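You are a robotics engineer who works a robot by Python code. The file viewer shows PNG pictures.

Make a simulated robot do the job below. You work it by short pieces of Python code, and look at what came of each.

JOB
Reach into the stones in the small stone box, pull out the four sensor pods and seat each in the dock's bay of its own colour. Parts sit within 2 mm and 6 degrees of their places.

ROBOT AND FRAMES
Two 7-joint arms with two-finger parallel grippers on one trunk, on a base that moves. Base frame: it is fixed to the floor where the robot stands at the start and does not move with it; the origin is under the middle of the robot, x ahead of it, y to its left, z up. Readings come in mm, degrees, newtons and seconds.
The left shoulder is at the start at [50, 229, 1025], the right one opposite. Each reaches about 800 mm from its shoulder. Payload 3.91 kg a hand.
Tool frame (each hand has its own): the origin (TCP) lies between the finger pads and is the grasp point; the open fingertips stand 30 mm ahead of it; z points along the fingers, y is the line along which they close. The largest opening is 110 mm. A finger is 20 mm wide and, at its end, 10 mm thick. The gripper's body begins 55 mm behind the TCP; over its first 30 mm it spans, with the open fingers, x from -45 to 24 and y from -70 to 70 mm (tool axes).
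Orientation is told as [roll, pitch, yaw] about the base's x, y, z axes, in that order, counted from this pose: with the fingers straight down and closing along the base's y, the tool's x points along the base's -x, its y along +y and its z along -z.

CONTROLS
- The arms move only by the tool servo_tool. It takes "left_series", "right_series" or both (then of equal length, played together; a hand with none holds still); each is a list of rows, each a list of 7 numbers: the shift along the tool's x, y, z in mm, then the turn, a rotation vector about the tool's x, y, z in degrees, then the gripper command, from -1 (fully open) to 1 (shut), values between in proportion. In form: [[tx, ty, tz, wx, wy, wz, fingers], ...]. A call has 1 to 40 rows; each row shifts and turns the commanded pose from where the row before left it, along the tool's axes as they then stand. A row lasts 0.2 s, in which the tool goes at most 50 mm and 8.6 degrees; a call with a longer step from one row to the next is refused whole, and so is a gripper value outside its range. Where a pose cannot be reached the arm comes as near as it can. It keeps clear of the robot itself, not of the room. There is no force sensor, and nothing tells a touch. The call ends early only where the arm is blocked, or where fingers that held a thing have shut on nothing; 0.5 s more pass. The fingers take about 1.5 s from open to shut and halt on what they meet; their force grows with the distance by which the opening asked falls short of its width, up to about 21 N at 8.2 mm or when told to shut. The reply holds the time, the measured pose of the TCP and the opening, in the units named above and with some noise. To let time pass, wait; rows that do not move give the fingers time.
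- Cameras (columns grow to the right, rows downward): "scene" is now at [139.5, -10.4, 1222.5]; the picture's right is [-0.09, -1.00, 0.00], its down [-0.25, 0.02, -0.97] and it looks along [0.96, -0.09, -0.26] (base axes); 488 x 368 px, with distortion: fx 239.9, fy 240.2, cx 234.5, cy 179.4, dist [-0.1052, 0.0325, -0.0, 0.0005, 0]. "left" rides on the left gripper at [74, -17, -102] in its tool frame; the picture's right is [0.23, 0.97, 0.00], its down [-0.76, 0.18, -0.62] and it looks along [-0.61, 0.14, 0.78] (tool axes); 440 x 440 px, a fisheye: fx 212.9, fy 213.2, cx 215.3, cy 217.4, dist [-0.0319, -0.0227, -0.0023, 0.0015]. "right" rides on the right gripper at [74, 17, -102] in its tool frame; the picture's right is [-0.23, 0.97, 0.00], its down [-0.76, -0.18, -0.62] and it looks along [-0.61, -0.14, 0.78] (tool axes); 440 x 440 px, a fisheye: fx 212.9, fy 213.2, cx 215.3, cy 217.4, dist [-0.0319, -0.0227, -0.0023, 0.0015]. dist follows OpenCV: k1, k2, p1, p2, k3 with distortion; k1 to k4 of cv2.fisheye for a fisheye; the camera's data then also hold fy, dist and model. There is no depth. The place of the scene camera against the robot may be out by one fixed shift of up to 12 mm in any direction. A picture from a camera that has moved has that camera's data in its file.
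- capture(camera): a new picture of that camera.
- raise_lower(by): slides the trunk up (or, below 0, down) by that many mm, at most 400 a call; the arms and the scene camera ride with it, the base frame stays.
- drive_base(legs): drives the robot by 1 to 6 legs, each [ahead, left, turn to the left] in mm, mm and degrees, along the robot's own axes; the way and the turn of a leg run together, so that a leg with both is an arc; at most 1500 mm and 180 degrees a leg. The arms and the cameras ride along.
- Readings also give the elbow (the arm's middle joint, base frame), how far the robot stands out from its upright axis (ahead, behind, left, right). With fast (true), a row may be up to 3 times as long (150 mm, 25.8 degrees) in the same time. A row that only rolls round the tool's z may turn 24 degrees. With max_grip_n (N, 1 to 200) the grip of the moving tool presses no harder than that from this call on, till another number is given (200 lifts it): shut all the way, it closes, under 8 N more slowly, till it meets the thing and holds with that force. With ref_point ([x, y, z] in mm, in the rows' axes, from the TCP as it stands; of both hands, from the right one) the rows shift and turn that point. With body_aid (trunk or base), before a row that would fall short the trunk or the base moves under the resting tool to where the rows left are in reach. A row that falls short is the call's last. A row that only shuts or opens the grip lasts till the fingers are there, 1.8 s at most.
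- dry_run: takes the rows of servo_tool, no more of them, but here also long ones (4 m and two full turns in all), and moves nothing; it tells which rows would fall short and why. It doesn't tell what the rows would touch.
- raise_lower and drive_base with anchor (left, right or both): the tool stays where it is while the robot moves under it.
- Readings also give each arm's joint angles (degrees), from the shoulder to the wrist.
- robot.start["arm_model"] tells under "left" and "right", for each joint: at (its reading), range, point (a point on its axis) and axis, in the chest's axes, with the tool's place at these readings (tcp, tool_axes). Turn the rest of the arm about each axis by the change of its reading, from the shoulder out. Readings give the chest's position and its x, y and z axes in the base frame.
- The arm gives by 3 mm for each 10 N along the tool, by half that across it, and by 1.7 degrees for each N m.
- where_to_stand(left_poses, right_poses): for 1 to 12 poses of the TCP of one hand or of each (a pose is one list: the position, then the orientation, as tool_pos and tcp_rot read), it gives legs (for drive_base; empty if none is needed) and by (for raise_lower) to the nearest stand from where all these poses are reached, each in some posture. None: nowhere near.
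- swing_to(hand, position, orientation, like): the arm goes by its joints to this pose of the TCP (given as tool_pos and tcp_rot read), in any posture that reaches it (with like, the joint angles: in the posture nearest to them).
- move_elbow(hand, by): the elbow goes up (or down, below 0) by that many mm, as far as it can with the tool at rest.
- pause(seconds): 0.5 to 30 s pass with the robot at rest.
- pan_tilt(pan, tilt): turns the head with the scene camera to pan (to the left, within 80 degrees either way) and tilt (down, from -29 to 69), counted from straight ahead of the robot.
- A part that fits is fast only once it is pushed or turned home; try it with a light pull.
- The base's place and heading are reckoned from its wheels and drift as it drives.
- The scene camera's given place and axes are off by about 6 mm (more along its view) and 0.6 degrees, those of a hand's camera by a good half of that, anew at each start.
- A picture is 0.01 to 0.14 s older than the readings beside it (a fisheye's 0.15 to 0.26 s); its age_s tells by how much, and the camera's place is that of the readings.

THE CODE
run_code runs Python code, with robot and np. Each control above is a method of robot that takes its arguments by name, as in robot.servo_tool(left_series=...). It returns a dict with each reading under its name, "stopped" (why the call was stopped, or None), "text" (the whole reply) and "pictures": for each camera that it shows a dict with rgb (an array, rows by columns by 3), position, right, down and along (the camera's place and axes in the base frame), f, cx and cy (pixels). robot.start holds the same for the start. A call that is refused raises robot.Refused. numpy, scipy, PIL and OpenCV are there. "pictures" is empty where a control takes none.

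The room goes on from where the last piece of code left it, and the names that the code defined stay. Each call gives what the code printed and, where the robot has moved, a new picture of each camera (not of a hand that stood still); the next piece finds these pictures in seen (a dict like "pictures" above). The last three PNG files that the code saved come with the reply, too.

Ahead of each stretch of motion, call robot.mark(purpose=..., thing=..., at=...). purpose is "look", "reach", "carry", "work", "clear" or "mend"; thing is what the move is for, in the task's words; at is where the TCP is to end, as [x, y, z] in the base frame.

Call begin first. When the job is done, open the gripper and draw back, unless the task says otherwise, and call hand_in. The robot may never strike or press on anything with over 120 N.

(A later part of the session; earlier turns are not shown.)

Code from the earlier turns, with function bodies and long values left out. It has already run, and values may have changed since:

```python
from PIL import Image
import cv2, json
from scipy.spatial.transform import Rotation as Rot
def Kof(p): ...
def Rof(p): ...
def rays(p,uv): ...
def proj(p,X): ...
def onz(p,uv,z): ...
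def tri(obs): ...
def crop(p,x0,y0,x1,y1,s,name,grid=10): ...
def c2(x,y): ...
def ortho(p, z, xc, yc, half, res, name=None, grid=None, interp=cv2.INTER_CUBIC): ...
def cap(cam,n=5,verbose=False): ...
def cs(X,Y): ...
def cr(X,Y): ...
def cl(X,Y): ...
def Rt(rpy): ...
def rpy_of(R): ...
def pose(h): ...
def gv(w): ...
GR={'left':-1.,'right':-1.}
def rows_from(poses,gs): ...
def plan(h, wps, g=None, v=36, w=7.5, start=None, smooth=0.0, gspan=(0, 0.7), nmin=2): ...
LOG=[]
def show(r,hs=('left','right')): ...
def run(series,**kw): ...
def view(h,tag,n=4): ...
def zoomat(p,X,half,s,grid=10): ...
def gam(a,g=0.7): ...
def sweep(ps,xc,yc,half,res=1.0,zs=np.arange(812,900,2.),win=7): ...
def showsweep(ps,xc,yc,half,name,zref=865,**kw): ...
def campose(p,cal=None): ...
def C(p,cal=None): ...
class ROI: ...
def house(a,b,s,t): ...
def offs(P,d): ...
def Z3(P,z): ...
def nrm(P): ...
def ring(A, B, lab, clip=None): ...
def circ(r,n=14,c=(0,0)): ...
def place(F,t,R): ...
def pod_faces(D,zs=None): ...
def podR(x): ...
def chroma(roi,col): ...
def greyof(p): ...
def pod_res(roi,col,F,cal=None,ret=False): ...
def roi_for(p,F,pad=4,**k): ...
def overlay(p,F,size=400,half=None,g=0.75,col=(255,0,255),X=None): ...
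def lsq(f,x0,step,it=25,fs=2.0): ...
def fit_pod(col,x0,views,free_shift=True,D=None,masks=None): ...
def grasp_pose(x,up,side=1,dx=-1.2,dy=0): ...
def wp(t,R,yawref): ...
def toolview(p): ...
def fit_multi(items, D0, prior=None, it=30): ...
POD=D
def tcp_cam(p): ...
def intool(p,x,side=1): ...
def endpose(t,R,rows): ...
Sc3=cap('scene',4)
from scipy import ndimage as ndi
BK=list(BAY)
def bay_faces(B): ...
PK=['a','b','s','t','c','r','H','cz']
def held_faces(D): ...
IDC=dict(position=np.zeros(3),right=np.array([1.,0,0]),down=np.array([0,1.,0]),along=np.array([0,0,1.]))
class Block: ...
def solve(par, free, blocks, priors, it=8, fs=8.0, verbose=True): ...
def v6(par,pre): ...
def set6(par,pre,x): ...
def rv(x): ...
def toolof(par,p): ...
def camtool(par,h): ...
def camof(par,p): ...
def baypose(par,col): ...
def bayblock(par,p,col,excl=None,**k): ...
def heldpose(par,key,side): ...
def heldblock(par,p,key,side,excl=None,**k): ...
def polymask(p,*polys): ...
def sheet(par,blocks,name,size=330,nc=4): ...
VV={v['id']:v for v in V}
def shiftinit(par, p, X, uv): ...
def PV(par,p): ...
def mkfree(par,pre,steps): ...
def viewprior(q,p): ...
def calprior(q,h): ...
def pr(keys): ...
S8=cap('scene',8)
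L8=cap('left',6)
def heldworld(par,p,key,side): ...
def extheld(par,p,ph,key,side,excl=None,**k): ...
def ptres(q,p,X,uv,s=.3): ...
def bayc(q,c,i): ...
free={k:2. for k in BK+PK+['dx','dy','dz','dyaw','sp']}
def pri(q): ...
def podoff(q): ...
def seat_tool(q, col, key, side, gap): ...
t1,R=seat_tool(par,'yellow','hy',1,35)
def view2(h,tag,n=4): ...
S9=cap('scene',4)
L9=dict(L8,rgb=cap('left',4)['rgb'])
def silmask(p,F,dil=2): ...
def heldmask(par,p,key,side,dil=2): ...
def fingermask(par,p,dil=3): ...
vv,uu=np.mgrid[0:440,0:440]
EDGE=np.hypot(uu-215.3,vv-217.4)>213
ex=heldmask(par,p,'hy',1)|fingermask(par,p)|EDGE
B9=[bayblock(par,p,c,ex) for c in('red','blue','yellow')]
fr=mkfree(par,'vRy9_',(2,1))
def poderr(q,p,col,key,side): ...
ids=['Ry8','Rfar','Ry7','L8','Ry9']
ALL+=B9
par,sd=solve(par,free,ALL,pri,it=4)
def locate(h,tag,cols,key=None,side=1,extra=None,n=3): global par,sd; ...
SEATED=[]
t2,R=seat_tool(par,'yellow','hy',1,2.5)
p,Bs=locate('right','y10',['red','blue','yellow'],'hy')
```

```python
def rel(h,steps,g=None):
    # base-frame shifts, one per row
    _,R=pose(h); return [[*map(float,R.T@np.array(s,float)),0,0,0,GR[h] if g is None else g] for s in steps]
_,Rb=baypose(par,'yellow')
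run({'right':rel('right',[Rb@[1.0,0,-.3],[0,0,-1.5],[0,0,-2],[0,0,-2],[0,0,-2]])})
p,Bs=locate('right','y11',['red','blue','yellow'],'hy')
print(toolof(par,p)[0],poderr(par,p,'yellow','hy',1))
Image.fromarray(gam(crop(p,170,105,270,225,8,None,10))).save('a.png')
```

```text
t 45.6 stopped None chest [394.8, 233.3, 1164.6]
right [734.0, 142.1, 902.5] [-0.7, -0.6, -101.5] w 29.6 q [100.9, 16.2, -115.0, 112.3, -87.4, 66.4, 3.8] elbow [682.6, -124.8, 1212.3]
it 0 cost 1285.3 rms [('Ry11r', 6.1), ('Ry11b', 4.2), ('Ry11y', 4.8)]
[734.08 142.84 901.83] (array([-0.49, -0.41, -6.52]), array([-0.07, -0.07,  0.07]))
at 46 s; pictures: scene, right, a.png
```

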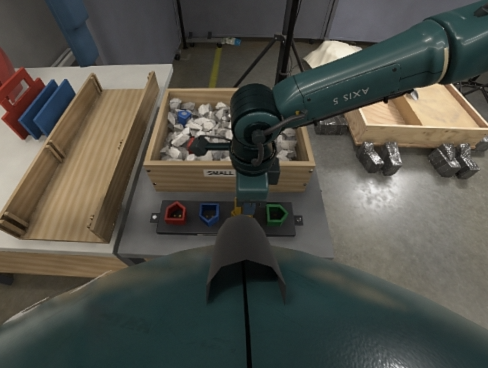

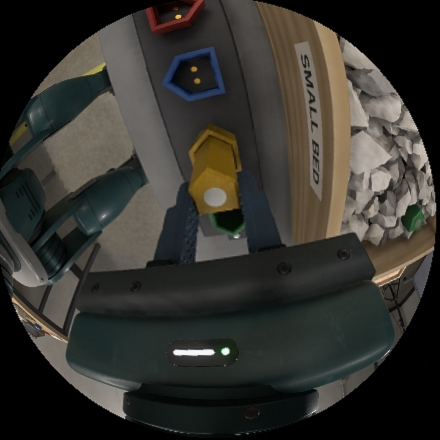

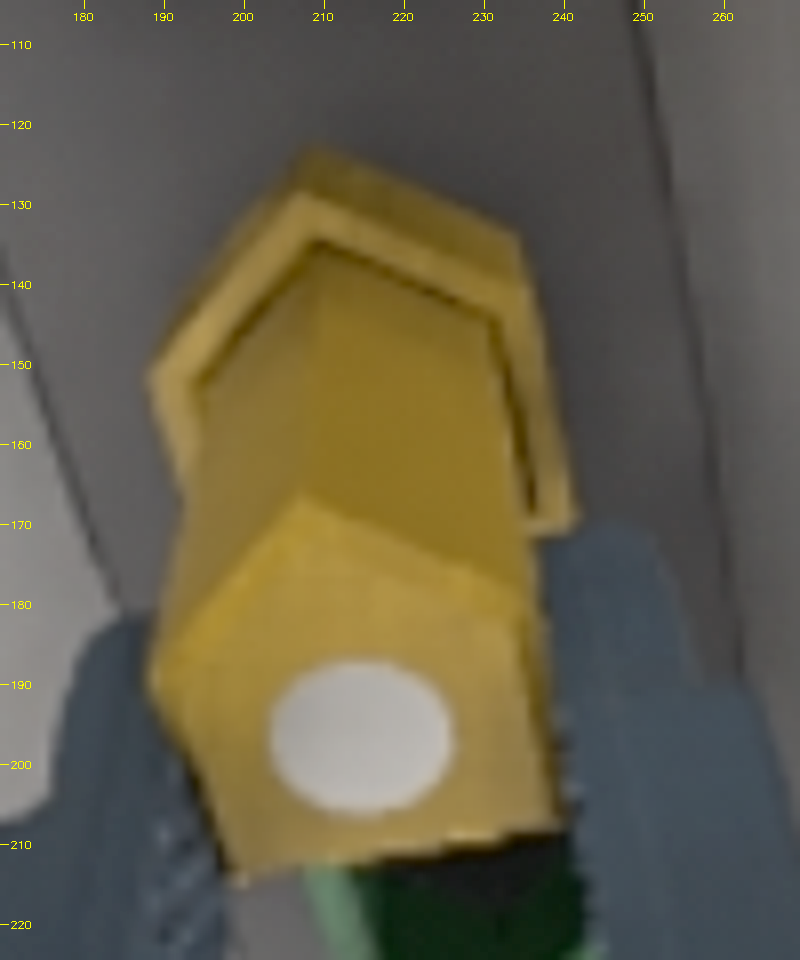

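```python
robot.mark(purpose="work",thing="yellow sensor pod",at=[734,143,886])
run({'right':rel('right',[Rb@[.2,.2,-4],[0,0,-5],[0,0,-5],[0,0,-3],[0,0,-2.5],[0,0,-2]])})
p,Bs=locate('right','y12',['red','blue','yellow'],'hy')
print(toolof(par,p)[0],poderr(par,p,'yellow','hy',1))
def disk_px(p,uv,r=16):
    x0,y0=int(uv[0])-r,int(uv[1])-r; I=p['rgb'][y0:y0+2*r,x0:x0+2*r].astype(float)
    s=I.min(2)/I.max(2); m=s>(s[r,r]+np.percentile(s,25))/2; l,_=ndi.label(m); m=l==l[r,r]; v,u=np.nonzero(m); return np.array([u.mean()+x0,v.mean()+y0,np.sqrt(m.sum()/np.pi)])
print([disk_px(VV[i],(214,196)) for i in('Ry9','Ry11','Ry12')])
Image.fromarray(gam(crop(p,170,105,270,225,8,None,10))).save('a.png')
```

```text
t 47.8 stopped None chest [394.7, 231.8, 1166.4]
right [734.1, 143.5, 886.9] [-0.5, -0.6, -101.7] w 29.6 q [99.0, 15.5, -116.2, 111.3, -89.5, 65.4, 4.5] elbow [685.8, -124.3, 1204.2]
it 1 cost 1188.1 rms [('Ry12r', 5.4), ('Ry12b', 4.4), ('Ry12y', 3.2)]
[734.13 143.61 886.42] (array([  0.3 ,  -0.56, -21.93]), array([-0.26, -0.09, -0.13]))
[array([214.75, 196.85,  10.65]), array([214.75, 196.85,  10.65]), array([214.81, 196.91,  10.63])]
at 48 s; pictures: scene, right, a.png
```

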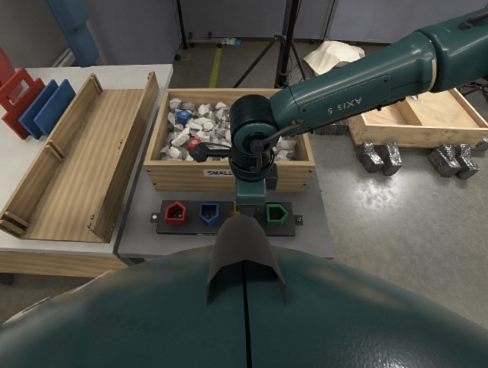

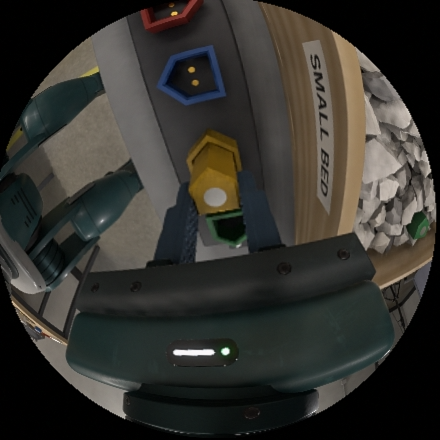

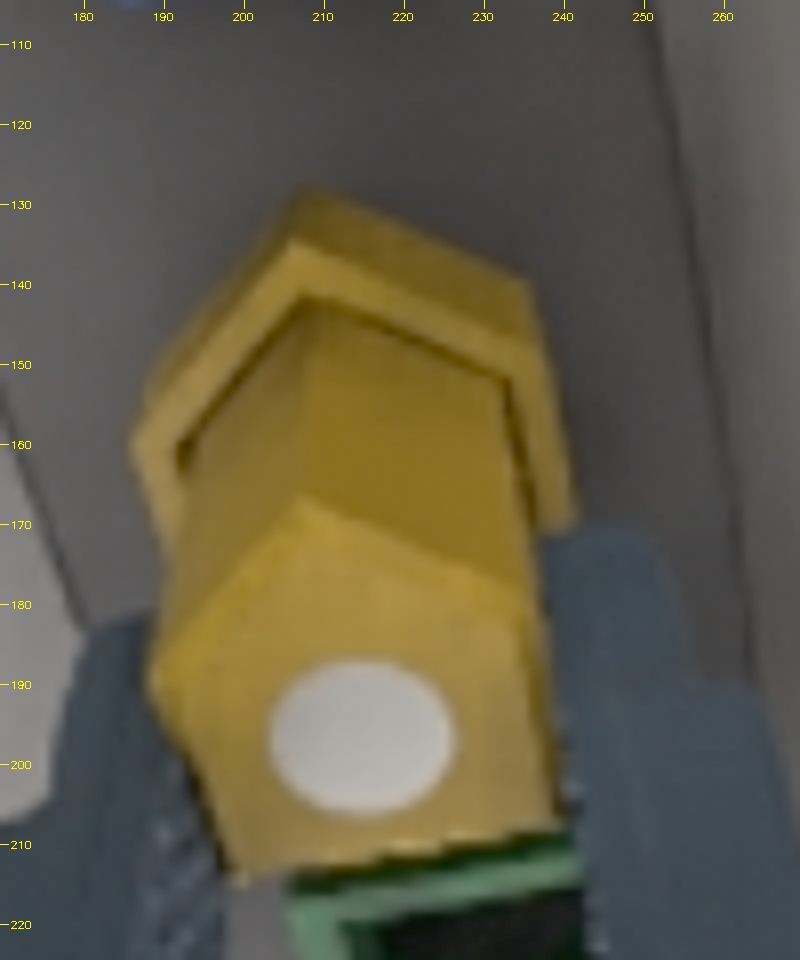

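```python
run({'right':rel('right',[[0,0,3],[0,0,3],[0,0,1.8]])})
p,Bs=locate('right','y13',['red','blue','yellow'],'hy')
print(toolof(par,p)[0],poderr(par,p,'yellow','hy',1),disk_px(p,(214,196)))
```

```text
t 49.1 stopped None chest [395.0, 233.4, 1165.0]
right [733.5, 144.3, 890.6] [-0.7, -0.6, -101.9] w 29.6 q [99.4, 15.7, -115.8, 111.6, -89.1, 65.7, 4.7] elbow [684.3, -121.6, 1204.2]
it 0 cost 1152.4 rms [('Ry13r', 5.5), ('Ry13b', 4.2), ('Ry13y', 3.6)]
[734.2  143.56 889.3 ] (array([  0.17,  -0.54, -19.06]), array([-0.14, -0.01, -0.42])) [214.81 196.91  10.63]
at 49 s; pictures: scene, right
```

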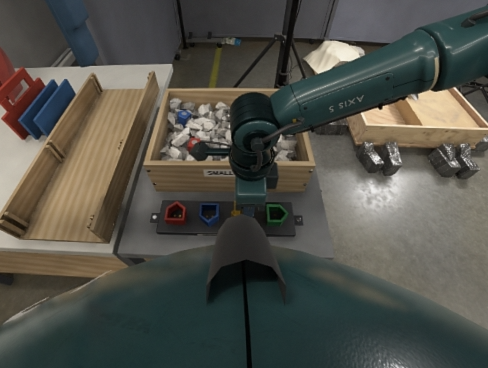

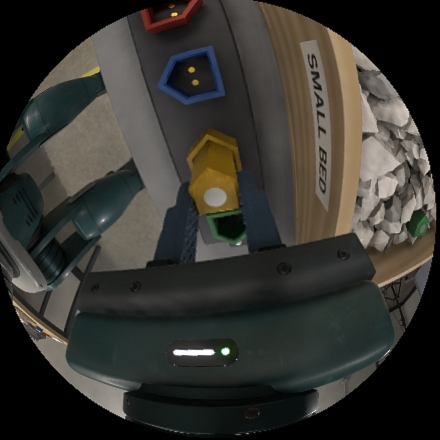

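```python
run({'right':rel('right',[[0,0,5],[0,0,9],[0,0,5.5],[0,0,0],[0,0,-2],[0,0,-3],[0,0,-5],[0,0,-6],[0,0,-4],[0,0,-2.6]])})
p,Bs=locate('right','y14',['red','blue','yellow'],'hy')
print(toolof(par,p)[0],poderr(par,p,'yellow','hy',1),disk_px(p,(214,196)))
```

```text
t 51.7 stopped None chest [394.9, 233.6, 1165.1]
right [733.2, 141.7, 887.1] [-0.6, -0.6, -101.8] w 29.6 q [98.8, 15.9, -115.9, 111.6, -89.8, 65.6, 4.6] elbow [687.9, -124.9, 1204.8]
it 1 cost 1165.6 rms [('Ry14r', 5.7), ('Ry14b', 4.2), ('Ry14y', 3.5)]
[734.09 142.91 886.45] (array([ -0.38,  -0.56, -21.9 ]), array([-0.16, -0.1 , -0.22])) [214.81 196.91  10.63]
at 52 s; pictures: scene
```

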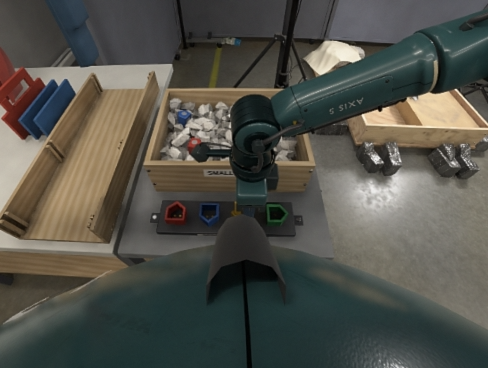

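```python
run({'right':rel('right',[[0,0,-4],[0,0,-3.5],[0,0,-2.5]])})
p,Bs=locate('right','y15',['red','blue','yellow'],'hy')
print(toolof(par,p)[0],poderr(par,p,'yellow','hy',1),disk_px(p,(214,196)))
# green pod pose for the next reach, from pictures already taken
POD=dict(POD,**{k:float(par[k]) for k in PK})
g7=PV(par,VV['Ry8']); s7=PV(par,S8)
print(tri([(g7,(369.5,187)),(s7,(280,118.7))]))
X=tri([(g7,(369.5,187)),(s7,(280,118.7))])[0]
Image.fromarray(np.hstack([gam(zoomat(PV(par,q),X-[0,0,8],24,9)[0]) for q in(VV['Ry8'],VV['Ry9'],Sc3)])).save('a.png')
```

```text
t 53.0 stopped None chest [391.2, 232.0, 1166.3]
right [733.2, 141.8, 886.8] [-0.4, -0.6, -101.9] w 29.7 q [98.6, 15.7, -115.9, 111.4, -90.1, 65.7, 4.8] elbow [684.7, -123.4, 1204.3]
it 0 cost 1172.1 rms [('Ry15r', 5.8), ('Ry15b', 4.2), ('Ry15y', 3.6)]
[733.95 143.04 886.26] (array([ -0.37,  -0.72, -22.09]), array([-0.41, -0.03, -0.27])) [214.88 196.93  10.65]
(array([958.86,   6.5 , 878.23]), [[-0.4, -0.4], [0.1, -0.3]])
at 53 s; pictures: scene, a.png
```

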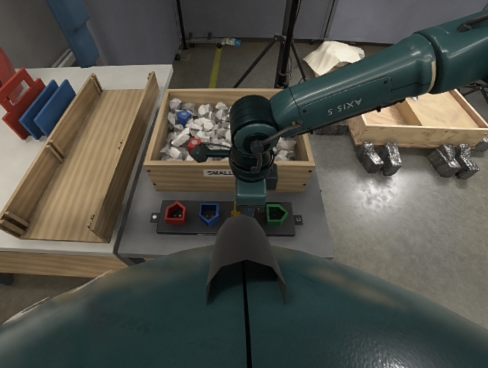

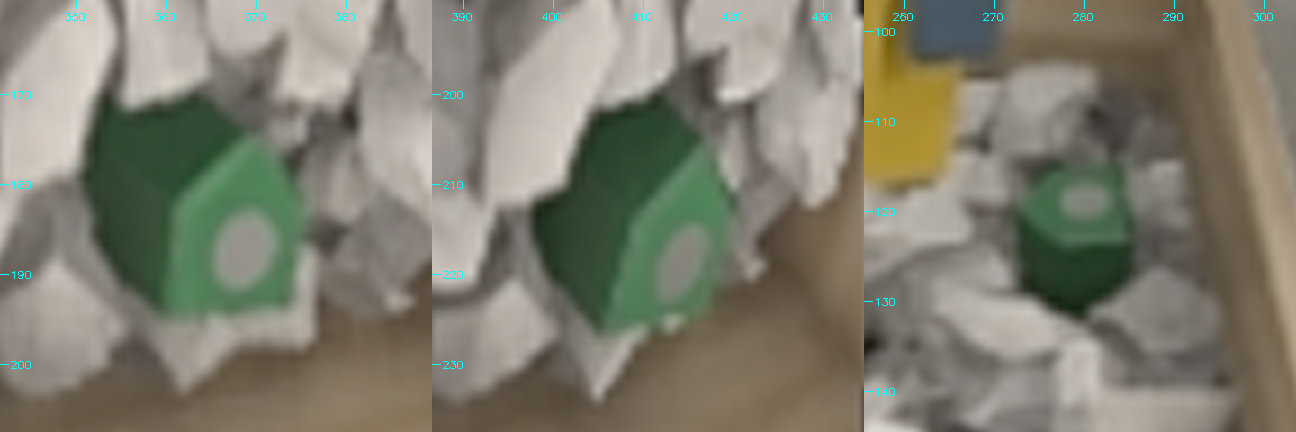

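```python
def pod_faces(D,zs=None):
    P=house(D['a'],D['b'],D['s'],D['t']); F=[]
    zs=[D['cz']]+list(zs if zs is not None else (8,16,26,40))
    for k in range(len(zs)-1): F+=ring(Z3(P,-zs[k]),Z3(P,-zs[k+1]),f's{k}_')
    T=Z3(offs(P,-D['c']),0)
    return F+ring(T,Z3(P,-D['cz']),'c')+[('top',T,None),('disk',Z3(circ(D['r']),0.2),None)]
def bedpose(q,key):
    e=v6(q,key); return e[:3],podR(e[3:])
def bedblock(par,p,key,excl=None,zs=(5,10),**k):
    def loc(q):
        o,Q=camof(q,p); t,R=bedpose(q,key); return Q.T@(t-o),Q.T@R,[q[x] for x in PK]
    return Block(p,loc,lambda D:pod_faces(D,zs),PK,par,excl,name=p['id']+key,**k)
def fitbed(key,views,x0=None,zs=(5,10),zprior=(878.5,2),excl={}):
    global par,sd
    if x0 is not None: set6(par,key,x0)
    Bs=[bedblock(par,p,key,excl.get(p['id'],EDGE if 'hand' in p else None),zs) for p in views]; fr=mkfree(par,key,(2,4))
    for k in range(2):
        for b in Bs: b.setup(par)
        par,sd=solve(par,fr,Bs,lambda q:np.array([(q[key+'2']-zprior[0])/zprior[1],q[key+'3']/5,q[key+'4']/5]),it=8,verbose=k==1)
    print(key,v6(par,key),v6(sd,key)); return Bs
Bs=fitbed('pg',[VV['Ry8'],VV['Ry9'],Sc3],[*X,0,0,75])
sheet(par,Bs,'a.png',450,3)
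t,R=grasp_pose(v6(par,'pg'),60,side=-1,dx=-2.2); W=wp(t,R,-280); print(np.array(W))
tt,_=pose('right')
rows=plan('right',[[tt[0],tt[1],945,0,0,-102],[830,85,985,0,0,-185],[t[0],t[1],975,0,0,W[5]],W],w=8.3,smooth=1.0); print(len(rows))
print(robot.dry_run(right_series=rows+[[0,0,55,0,0,0,1]])['text'])
```

```text
it 2 cost 552.0 rms [('Ry8pg', 7.4), ('Ry9pg', 7.2), ('S7pg', 8.7)]
pg [955.4    8.85 881.8   -8.09  -5.59  79.56] [0.17 0.17 0.16 0.51 0.54 0.55]
[ 949.16   15.14  941.18   -7.      6.93 -280.86]
26
every row is in reach
at 53 s; pictures: scene, a.png
```

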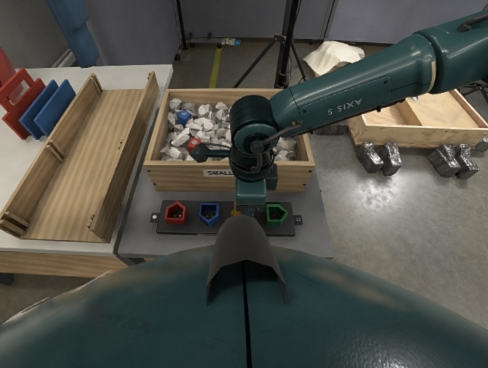

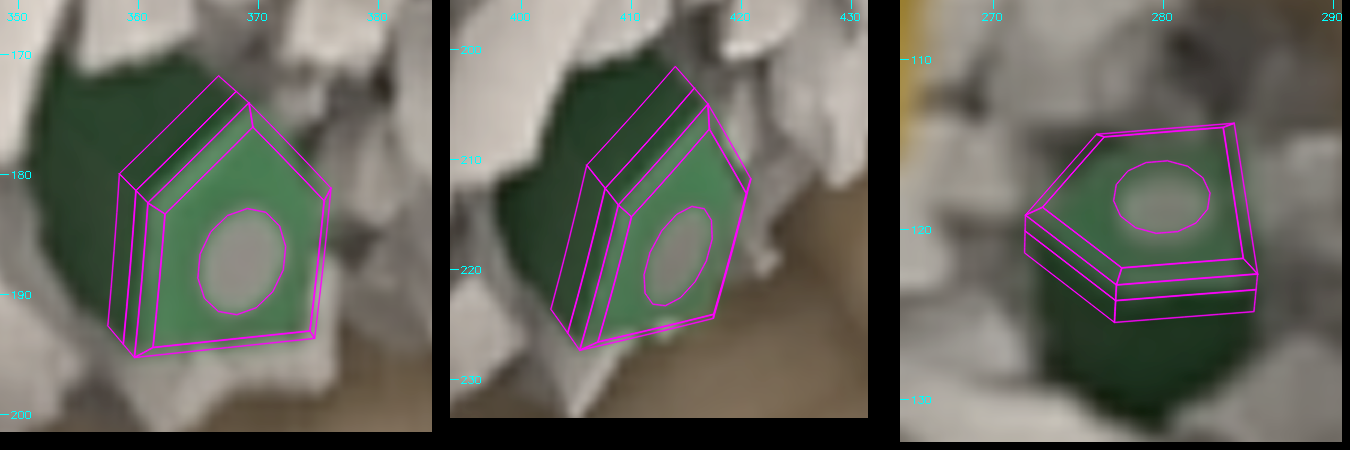

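```python
robot.mark(purpose="clear",thing="yellow sensor pod",at=[734,143,935])
r0=rel('right',[[0,0,5],[0,0,3.5]])+[[0,0,0,0,0,0,gv(40)]]+rel('right',[[0,0,8],[0,0,18],[0,0,22]],g=gv(40))
run({'right':r0}); SEATED.append('yellow')
robot.mark(purpose="reach",thing="green sensor pod",at=[957,6,888])
tt,_=pose('right')
rows=plan('right',[[745,138,965,0,0,-120],[830,85,985,0,0,-190],[950,12,975,0,0,-268],[957,7,941,0,0,-280]],w=8.2,smooth=1.5,g=gv(37)); print(len(rows))
run({'right':rows})
p=view2('right','g1'); Sg=cap('scene',4); Sg['id']='Sg1'
Image.fromarray(gam(crop(p,130,100,300,260,6,None,10))).save('a.png')
```

```text
t 54.9 stopped None chest [394.2, 232.9, 1163.9]
right [733.0, 141.0, 933.8] [-0.5, -0.6, -101.6] w 40.4 q [104.3, 17.6, -112.2, 113.9, -83.5, 69.1, 3.3] elbow [676.1, -129.5, 1234.5]
23
t 60.0 stopped None chest [394.2, 233.0, 1163.4]
right [956.5, 8.9, 939.1] [0.0, 0.0, 79.7] w 37.5 q [101.2, 11.3, -123.1, 55.7, -62.4, 72.1, 126.2] elbow [691.1, -103.2, 1214.1]
at 61 s; pictures: scene, right, a.png
```

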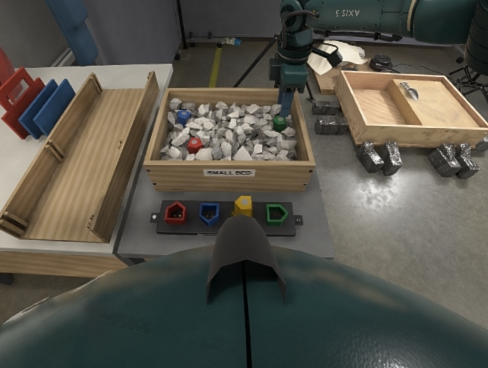

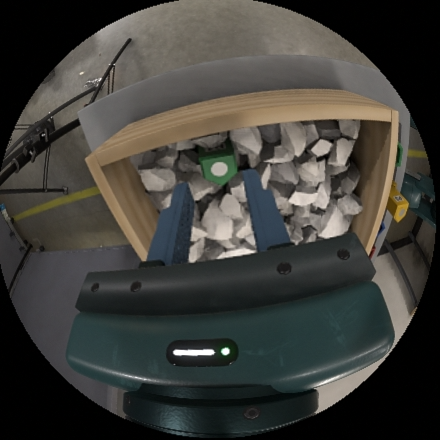

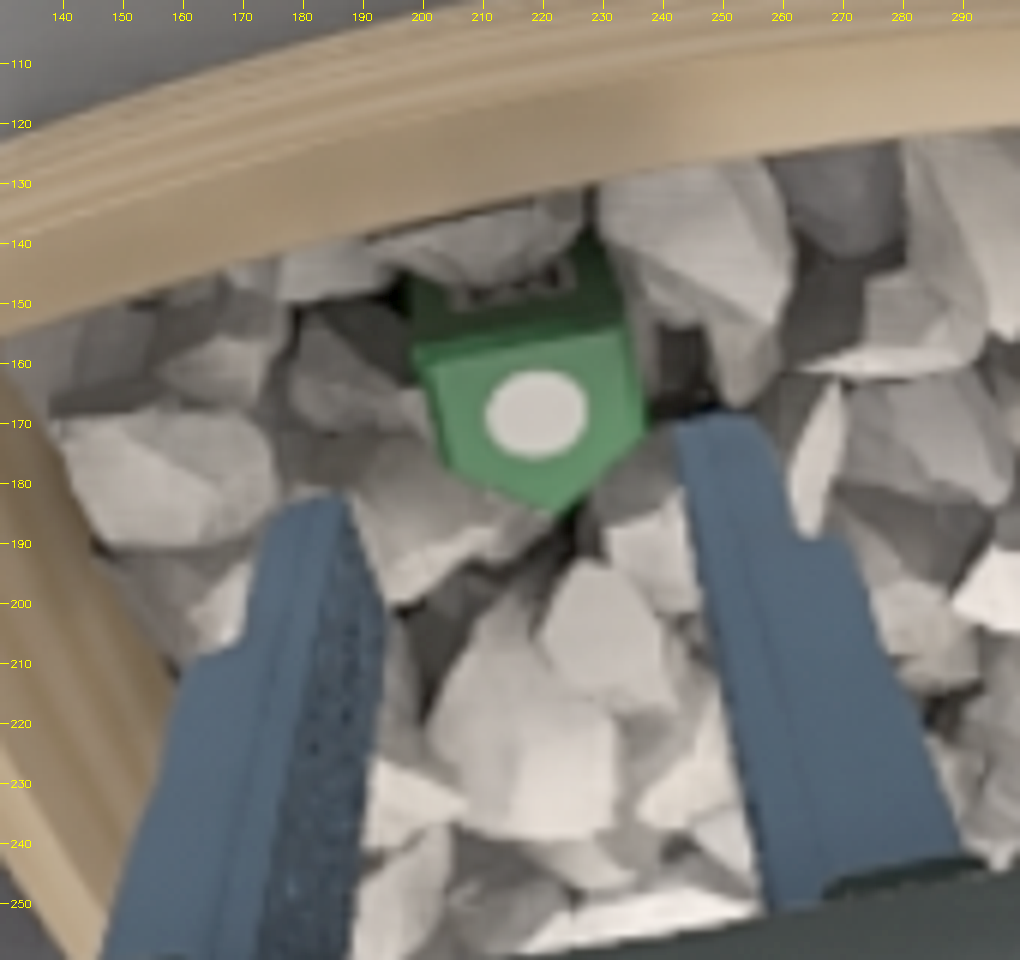

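```python
p=VV['Rg1']; X=onz(PV(par,p),(219,168.3),879)[0]; print(X,tri([(PV(par,p),(219,168.3)),(PV(par,VV['Ry8']),(368.7,187.3))]))
def bedtool(key,p,side):
    t,R=toolof(par,p); a,Q=bedpose(par,key); return R.T@(a-t),Rot.from_matrix(R.T@Q@np.diag([side,-side,-1])).as_rotvec(degrees=True)
B1=fitbed('pg',[p],[*X,0,0,78],zs=(6,12)); print(bedtool('pg',p,-1))
a1=overlay(B1[0].p,B1[0].F(*B1[0].loc(par)),500); x1=v6(par,'pg')
x2,a=fit_pod('green',x1,[PV(par,q) for q in(p,VV['Ry8'],VV['Ry9'],Sc3)])
Image.fromarray(a).save('b.png');Image.fromarray(a1).save('a.png')
```

```text
[955.68   8.06 879.  ] (array([955.88,   7.61, 880.57]), [[-0.4, 0.4], [-0.3, 0.1]])
it 2 cost 352.1 rms [('Rg1pg', 4.6)]
pg [955.56   7.63 880.21  -6.15  -1.76  76.95] [0.06 0.15 0.33 0.41 0.53 0.29]
(array([-0.35,  2.21, 59.16]), array([2.98, 5.64, 2.8 ]))
green [955.43   7.21 881.11  -6.63  -0.96  76.44   0.68  -0.8    1.28  -0.44  -0.69   0.86] sd [0.03 0.08 0.17 0.17 0.16 0.13] cost 3851 axis [-0.017, 0.115, 0.993]
at 61 s; pictures: b.png, a.png
```

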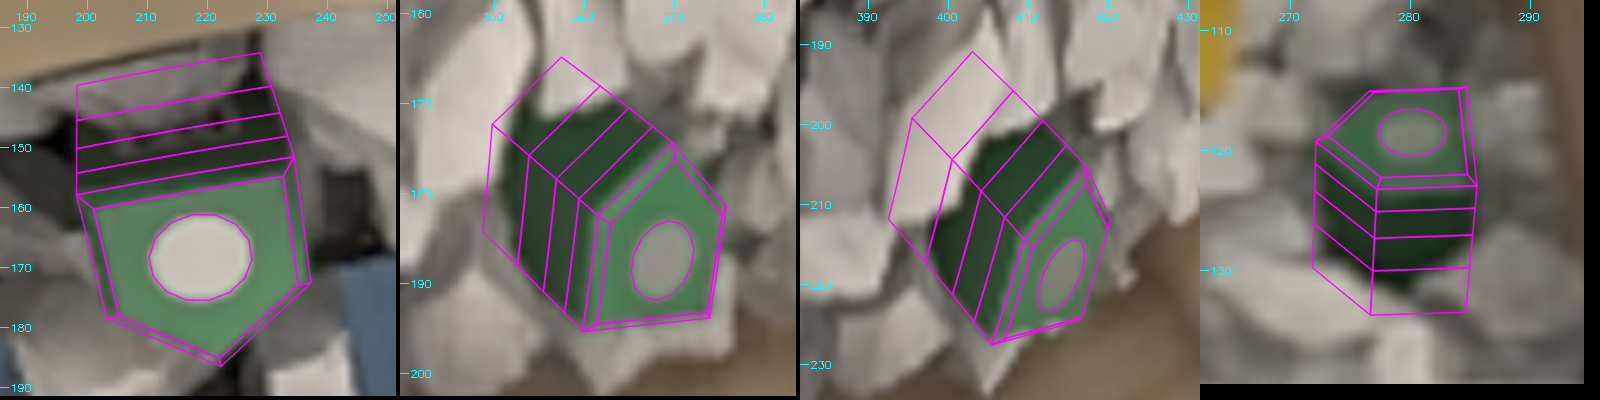

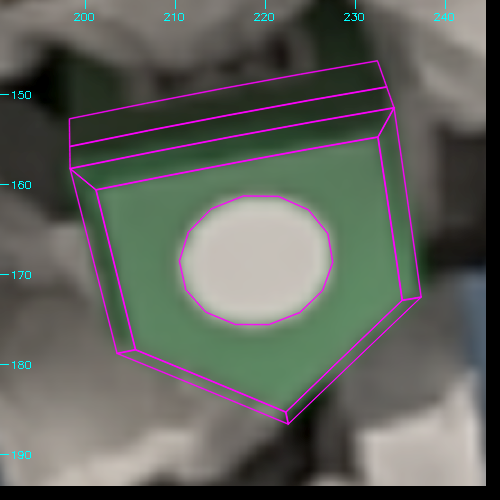

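```python
x=(x1+x2)/2
t1,R=grasp_pose(x,40,side=-1,dx=-2.2); t2,_=grasp_pose(x,10,side=-1,dx=-2.2); print(t2)
run({'right':plan('right',[wp(t1,R,-280),wp(t2,R,-280)],v=8,w=4,start=toolof(par,p))})
p=view2('right','g2',2)
Image.fromarray(gam(crop(p,130,120,300,260,6,None,10))).save('a.png')
```

```text
[954.75   6.41 890.82]
t 62.5 stopped None chest [394.6, 233.6, 1164.3]
right [955.6, 8.3, 894.8] [-2.7, 5.9, 76.8] w 37.5 q [97.4, 8.7, -125.6, 55.7, -69.3, 68.9, 133.9] elbow [697.2, -88.6, 1193.7]
at 63 s; pictures: scene, right, a.png
```

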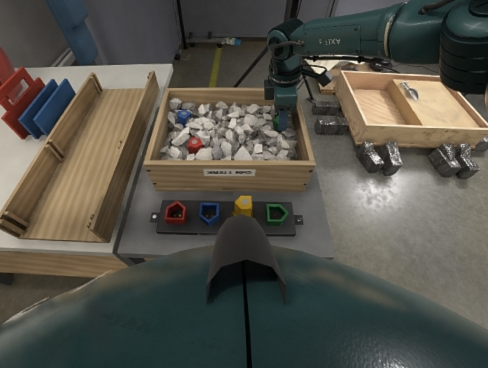

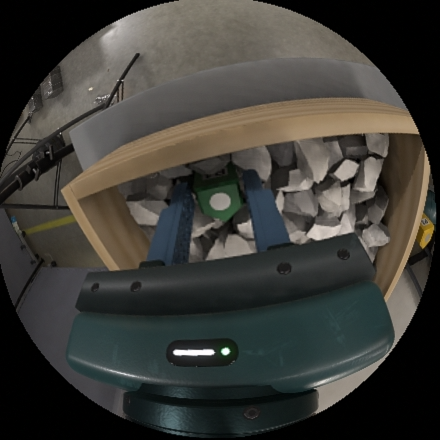

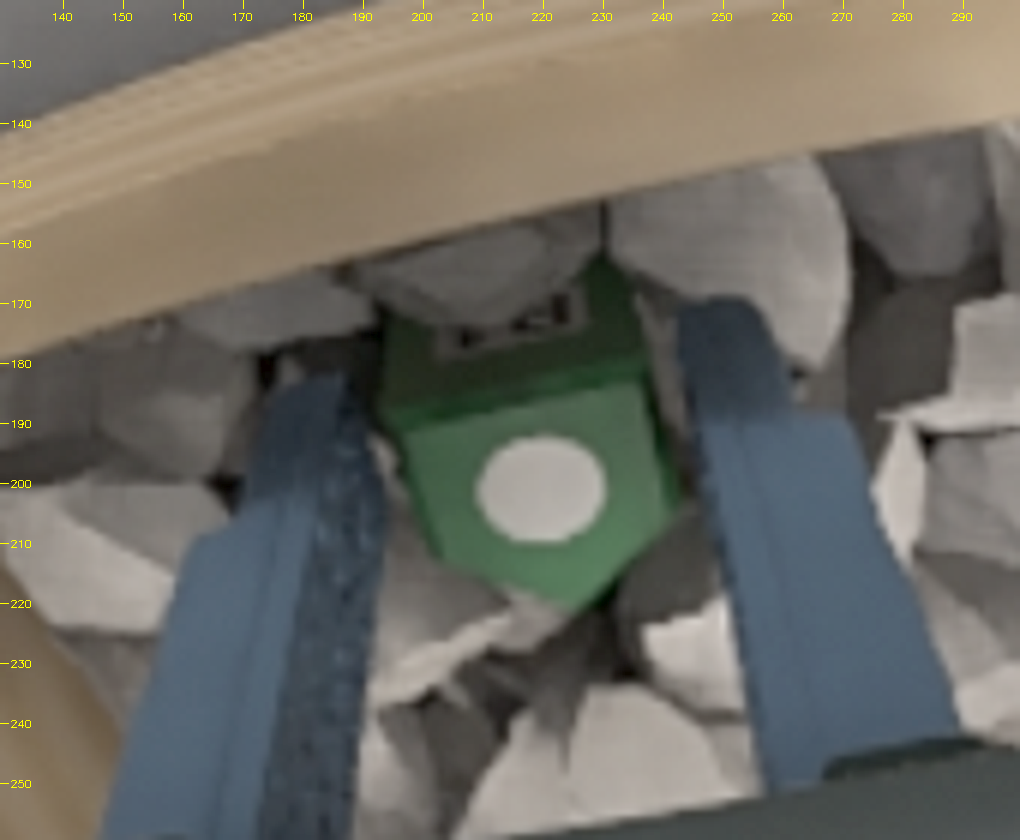

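```python
run({'right':[[0,0,0,0,0,0,1]]})
p=view2('right','g3',2)
Image.fromarray(gam(crop(p,130,120,300,260,6,None,10))).save('a.png')
```

```text
t 67.5 stopped None chest [394.6, 233.5, 1164.1]
right [956.3, 7.2, 894.0] [-2.5, 5.8, 76.6] w 29.7 q [97.2, 8.8, -125.6, 55.6, -69.2, 69.0, 133.8] elbow [698.8, -91.1, 1191.3]
at 68 s; pictures: scene, right, a.png
```

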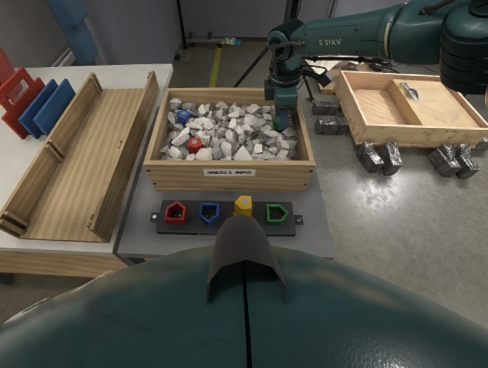

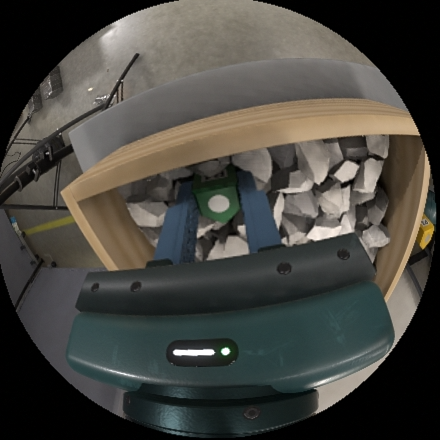

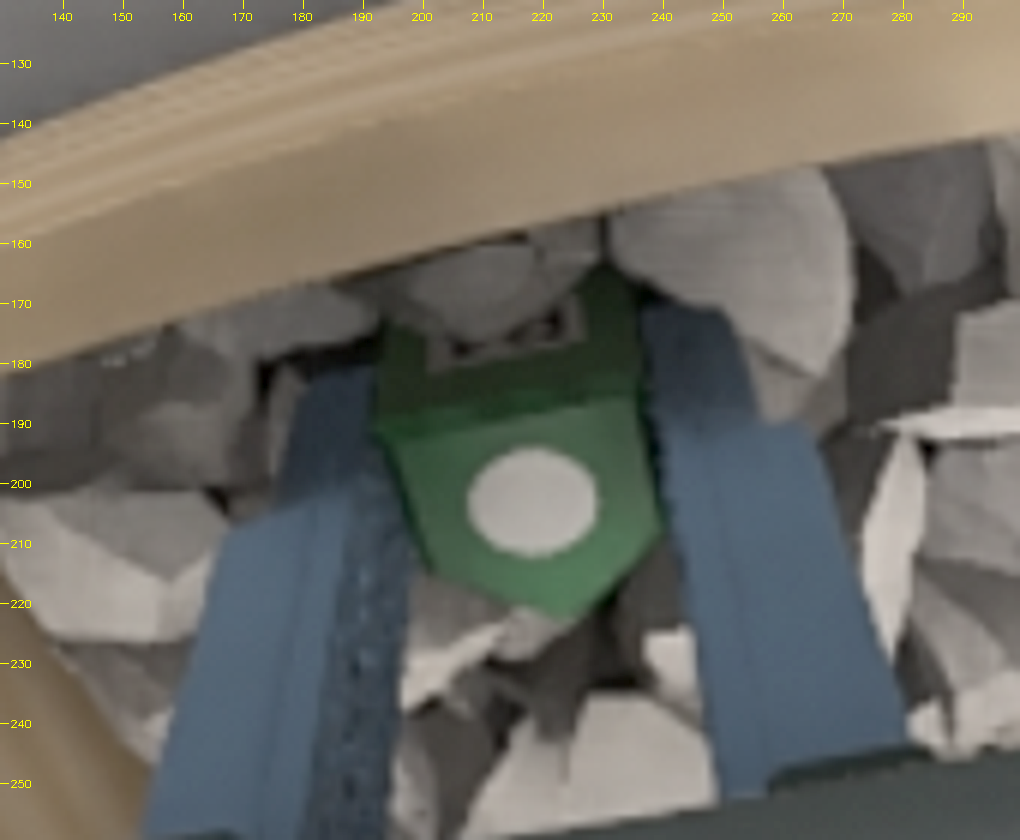

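```python
robot.mark(purpose="carry",thing="green sensor pod",at=[721,82,893])
t,R=pose('right'); e=rpy_of(R); e[2]-=360
r1=plan('right',[[*(t-R[:,2]*48),*e]],v=10)
r1[-1][2]*=1.6
r2=plan('right',[[948,17,990,0,0,-275],[925,25,1012,0,0,-235],[835,52,1012,0,0,-108]],v=20,w=8.2,smooth=1.2,start=endpose(t,R,r1)); print(len(r1+r2))
print(robot.dry_run(right_series=r1+r2)['text'])
run({'right':r1+r2})
p=view2('right','g4',3); Sg4=cap('scene',4); Sg4['id']='Sg4'; Lg4=dict(L8,rgb=cap('left',3)['rgb'])
Image.fromarray(gam(crop(p,90,100,300,260,5,None,10))).save('a.png')
```

```text
30
every row is in reach
t 74.8 stopped None chest [395.1, 233.1, 1164.1]
right [832.1, 52.5, 1008.1] [0.2, -0.2, -107.9] w 29.5 q [106.1, 28.2, -104.7, 96.5, -76.8, 81.9, -17.2] elbow [646.0, -177.4, 1240.0]
at 75 s; pictures: scene, right, a.png
```

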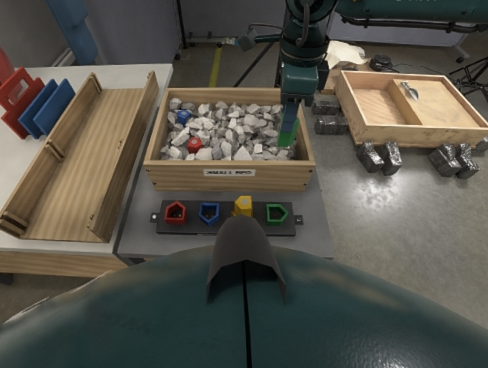

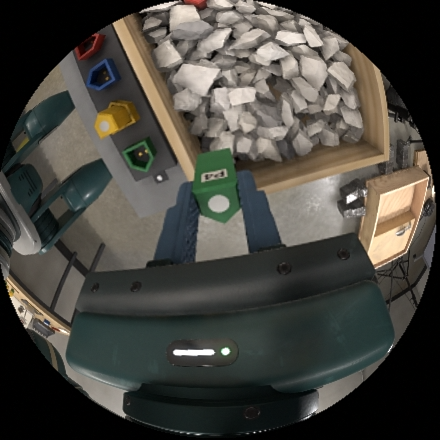

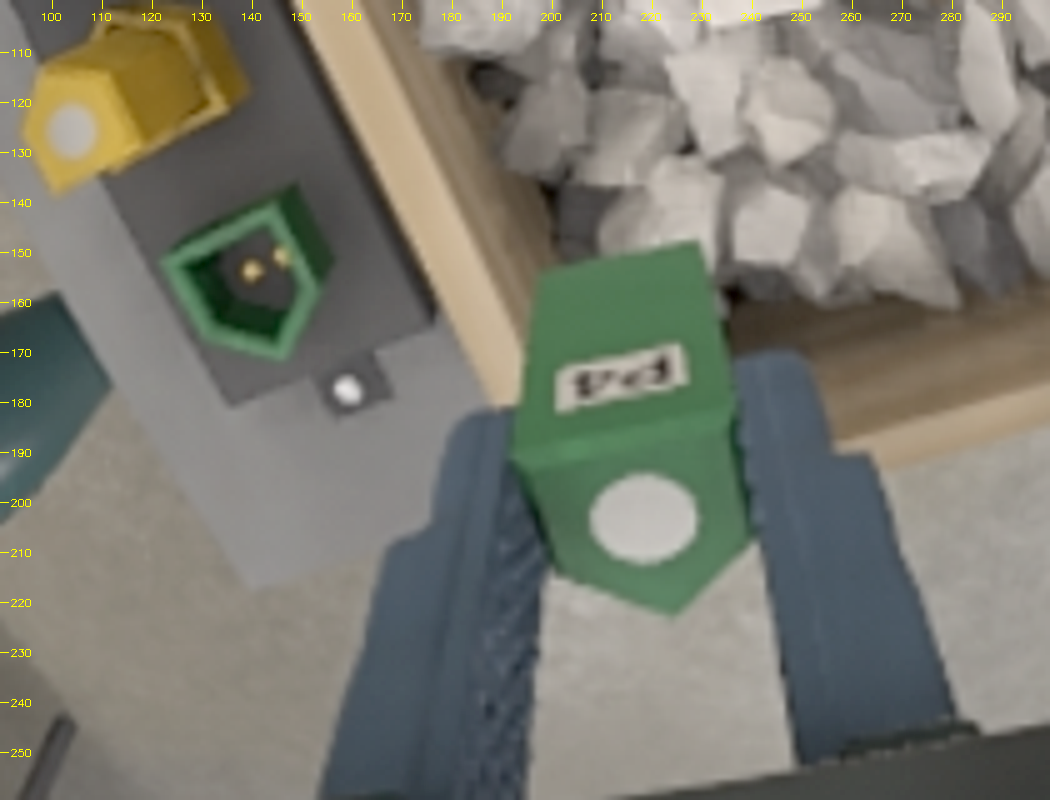

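```python
p=VV['Rg4']
lab=polymask(p,[(198,171),(228,165),(230,179),(198,185)])
def fitheld(p,key,side,x0,excl=None,extra=[]):
    global par,sd
    if x0 is not None: set6(par,key,x0)
    Bs=[heldblock(par,p,key,side,excl)]+extra; fr=mkfree(par,key,(2,3))
    for k in range(3):
        for b in Bs: b.setup(par)
        par,sd=solve(par,fr,Bs,lambda q:np.array([q[key+'1']/2]),it=8,verbose=k==2)
    print(key,v6(par,key),v6(sd,key)); return Bs
Bh=fitheld(p,'hg',-1,[-2,0,14,0,0,0],lab)
def relocate(p,cols,key=None,side=1,extra=None):
    global par,sd
    ex=fingermask(par,p)|EDGE
    if key: ex=ex|heldmask(par,p,key,side)
    for c in SEATED:
        o,Q=camof(par,p); t,R=baypose(par,c); t=t+R@[podoff(par),0,par['H']-par['bd']]
        ex=ex|silmask(p,place(held_faces(dict(par,H=par['H']-par['bd'])),Q.T@(t-o),Q.T@R),3)
    if extra is not None: ex=ex|extra
    Bs=[bayblock(par,p,c,ex) for c in cols]; fr=mkfree(par,'v'+p['id']+'_',(2,1))
    for k in range(2):
        for b in Bs: b.setup(par)
        par,sd=solve(par,fr,Bs,lambda q:viewprior(q,p),it=6,verbose=k==1)
    return Bs
Bs=relocate(p,['blue','green'],'hg',-1); print(toolof(par,p)[0],v6(par,'vRg4_'))
sheet(par,Bh+[extheld(par,Sg4,p,'hg',-1),extheld(par,Lg4,p,'hg',-1)]+Bs,'a.png',500,3)
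def chain(h,t,R,verbose=False):
    E=[]
    for s_,r_ in LOG:
        if h in s_:
            t,R=endpose(t,R,s_[h]); E.append((t,R,np.array(r_[h+'_tool_pos'])-t,Rot.from_matrix(Rt(r_[h+'_tcp_rot'])@R.T).as_rotvec(degrees=True)))
            if verbose: print(t,E[-1][2],E[-1][3])
    return E
E=chain('right',*toolof(par,VV['Rfar']),True)
```

```text
it 0 cost 912.0 rms [('Rg4H', 5.9)]
hg [-3.49  0.19 12.59  0.63  0.36 -0.42] [0.08 0.02 0.12 0.04 0.06 0.12]
it 1 cost 397.0 rms [('Rg4b', 4.1), ('Rg4g', 4.1)]
[ 832.52   52.29 1009.05] [-0.62  0.89  0.62 -0.02 -0.02 -0.15]
[938.79  68.26 999.52] [-0.69  2.84 -0.72] [-0.05 -0.07 -0.07]
[943.1   72.36 932.25] [-0.6   0.74 -1.55] [-0.02 -0.09  0.07]
[938.47  62.84 892.34] [-0.27  3.86  4.66] [ 0.52  0.15 -0.1 ]
[938.11  63.62 883.86] [-0.41  5.48  9.94] [ 0.51  0.25 -0.07]
[938.11  63.62 883.86] [1.59 2.38 1.44] [ 0.4  -0.37  0.17]
[ 926.91   70.48 1003.59] [0.19 1.82 2.01] [0.08 0.02 0.06]
[765.89 134.35 992.86] [1.41 0.35 2.24] [0.12 0.21 0.16]
[732.17 142.08 912.2 ] [-0.77  4.52  0.8 ] [0.22 0.11 0.23]
[734.63 139.41 910.49] [-1.83  2.09 -0.29] [0.3  0.01 0.31]
[734.84 140.35 902.69] [-0.84  1.75 -0.19] [0.3  0.01 0.31]
[734.69 140.48 881.18] [-0.59  3.02  5.72] [ 0.26 -0.19  0.12]
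[734.71 140.51 888.98] [-1.21  3.79  1.62] [ 0.3   0.01 -0.09]
[734.71 140.49 885.88] [-1.51  1.21  1.22] [ 0.28 -0.09  0.01]
[734.7  140.45 875.88] [-1.5   1.35 10.92] [ 0.23 -0.29 -0.08]
[734.98 140.68 932.38] [-1.98  0.32  1.42] [ 0.26 -0.19  0.22]
[958.5    5.87 939.44] [-2.    3.03 -0.34] [ 0.25 -0.19 -0.08]
[955.41   5.16 890.9 ] [0.19 3.14 3.9 ] [ 0.26 -0.08  0.2 ]
[955.41   5.16 890.9 ] [0.89 2.04 3.1 ] [ 0.41  0.09 -0.02]
[ 833.9    50.75 1008.38] [-1.8   1.75 -0.28] [ 0.15 -0.03  0.08]
at 75 s; pictures: a.png
```

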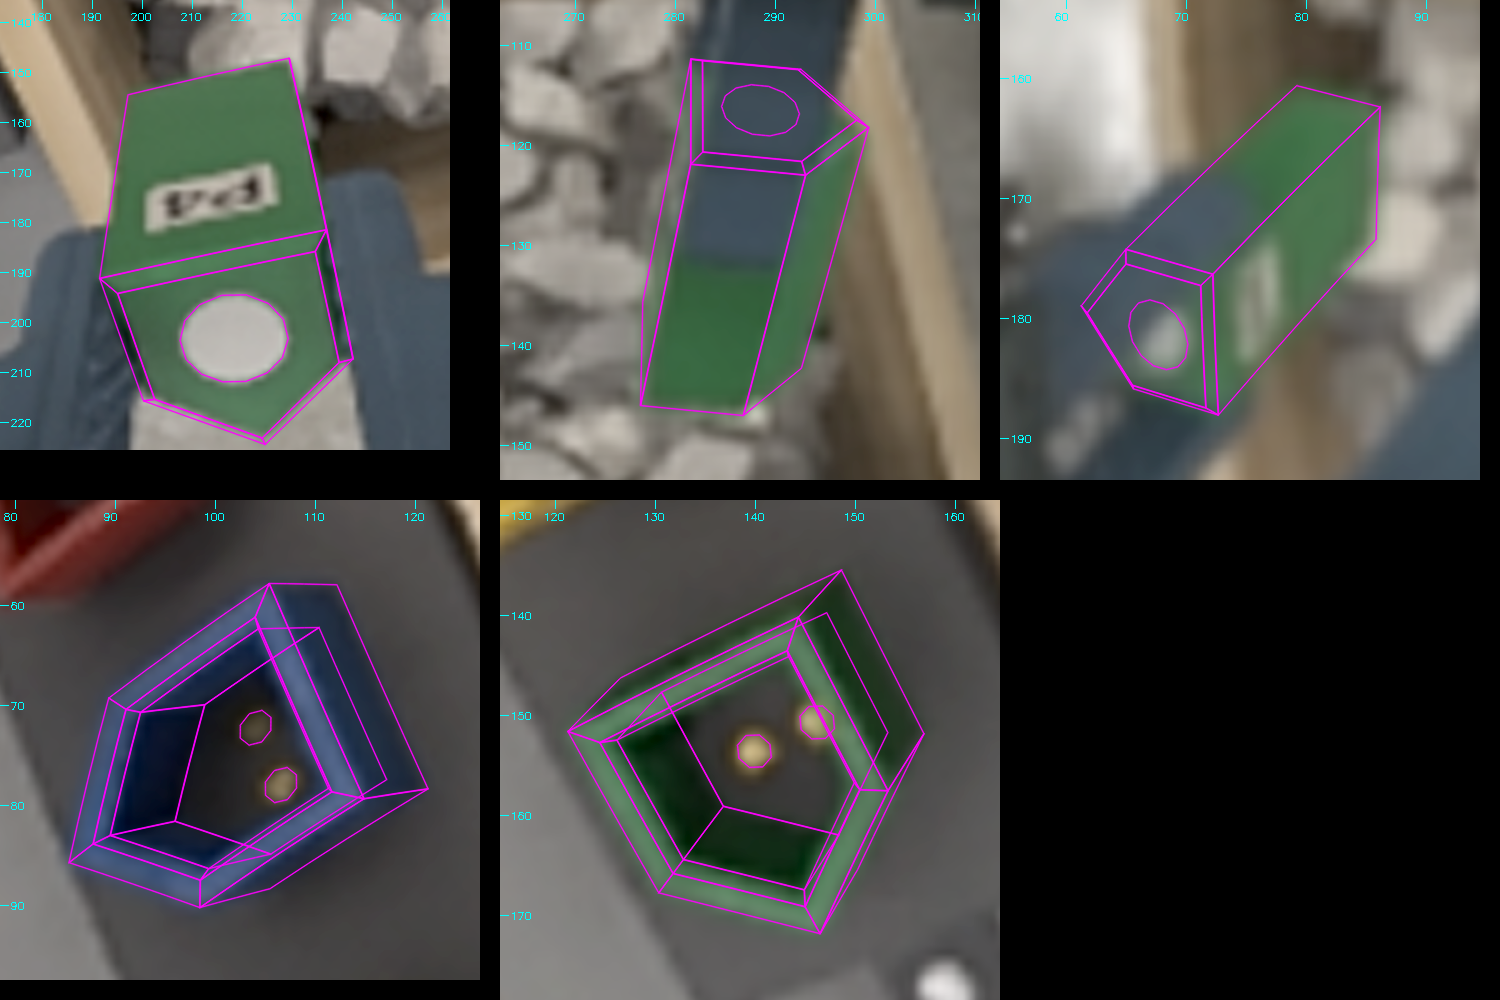

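```python
t1,R=seat_tool(par,'green','hg',-1,35); t2,_=seat_tool(par,'green','hg',-1,5); W=wp(t2,R,-100); print(np.array(W))
run({'right':plan('right',[[742,77,1008,*W[3:]],wp(t1,R,-100),W],v=24,smooth=1.0,start=toolof(par,p))})
p=view2('right','g5',3); Bs=relocate(p,['blue','green'],'hg',-1)
print(toolof(par,p)[0],poderr(par,p,'green','hg',-1),disk_px(p,(218,203)),disk_px(VV['Rg4'],(218,203)))
Image.fromarray(gam(crop(p,170,115,270,235,8,None,10))).save('a.png'); sheet(par,Bs,'b.png',500,2)
```

```text
[ 721.74   86.98  919.53    0.63   -0.35 -102.04]
t 77.0 stopped None chest [395.1, 233.1, 1164.2]
right [720.0, 88.1, 918.5] [0.7, -0.2, -102.2] w 29.5 q [100.1, 29.4, -111.8, 121.2, -91.7, 71.4, 1.9] elbow [647.1, -186.2, 1209.0]
it 0 cost 724.2 rms [('Rg5b', 4.9), ('Rg5g', 4.6)]
[720.25  87.33 920.27] (array([-0.31, -1.52,  5.73]), array([ 0.02,  0.19, -0.2 ])) [218.45 203.21  10.31] [218.38 203.28  10.3 ]
at 77 s; pictures: scene, right, a.png, b.png
```

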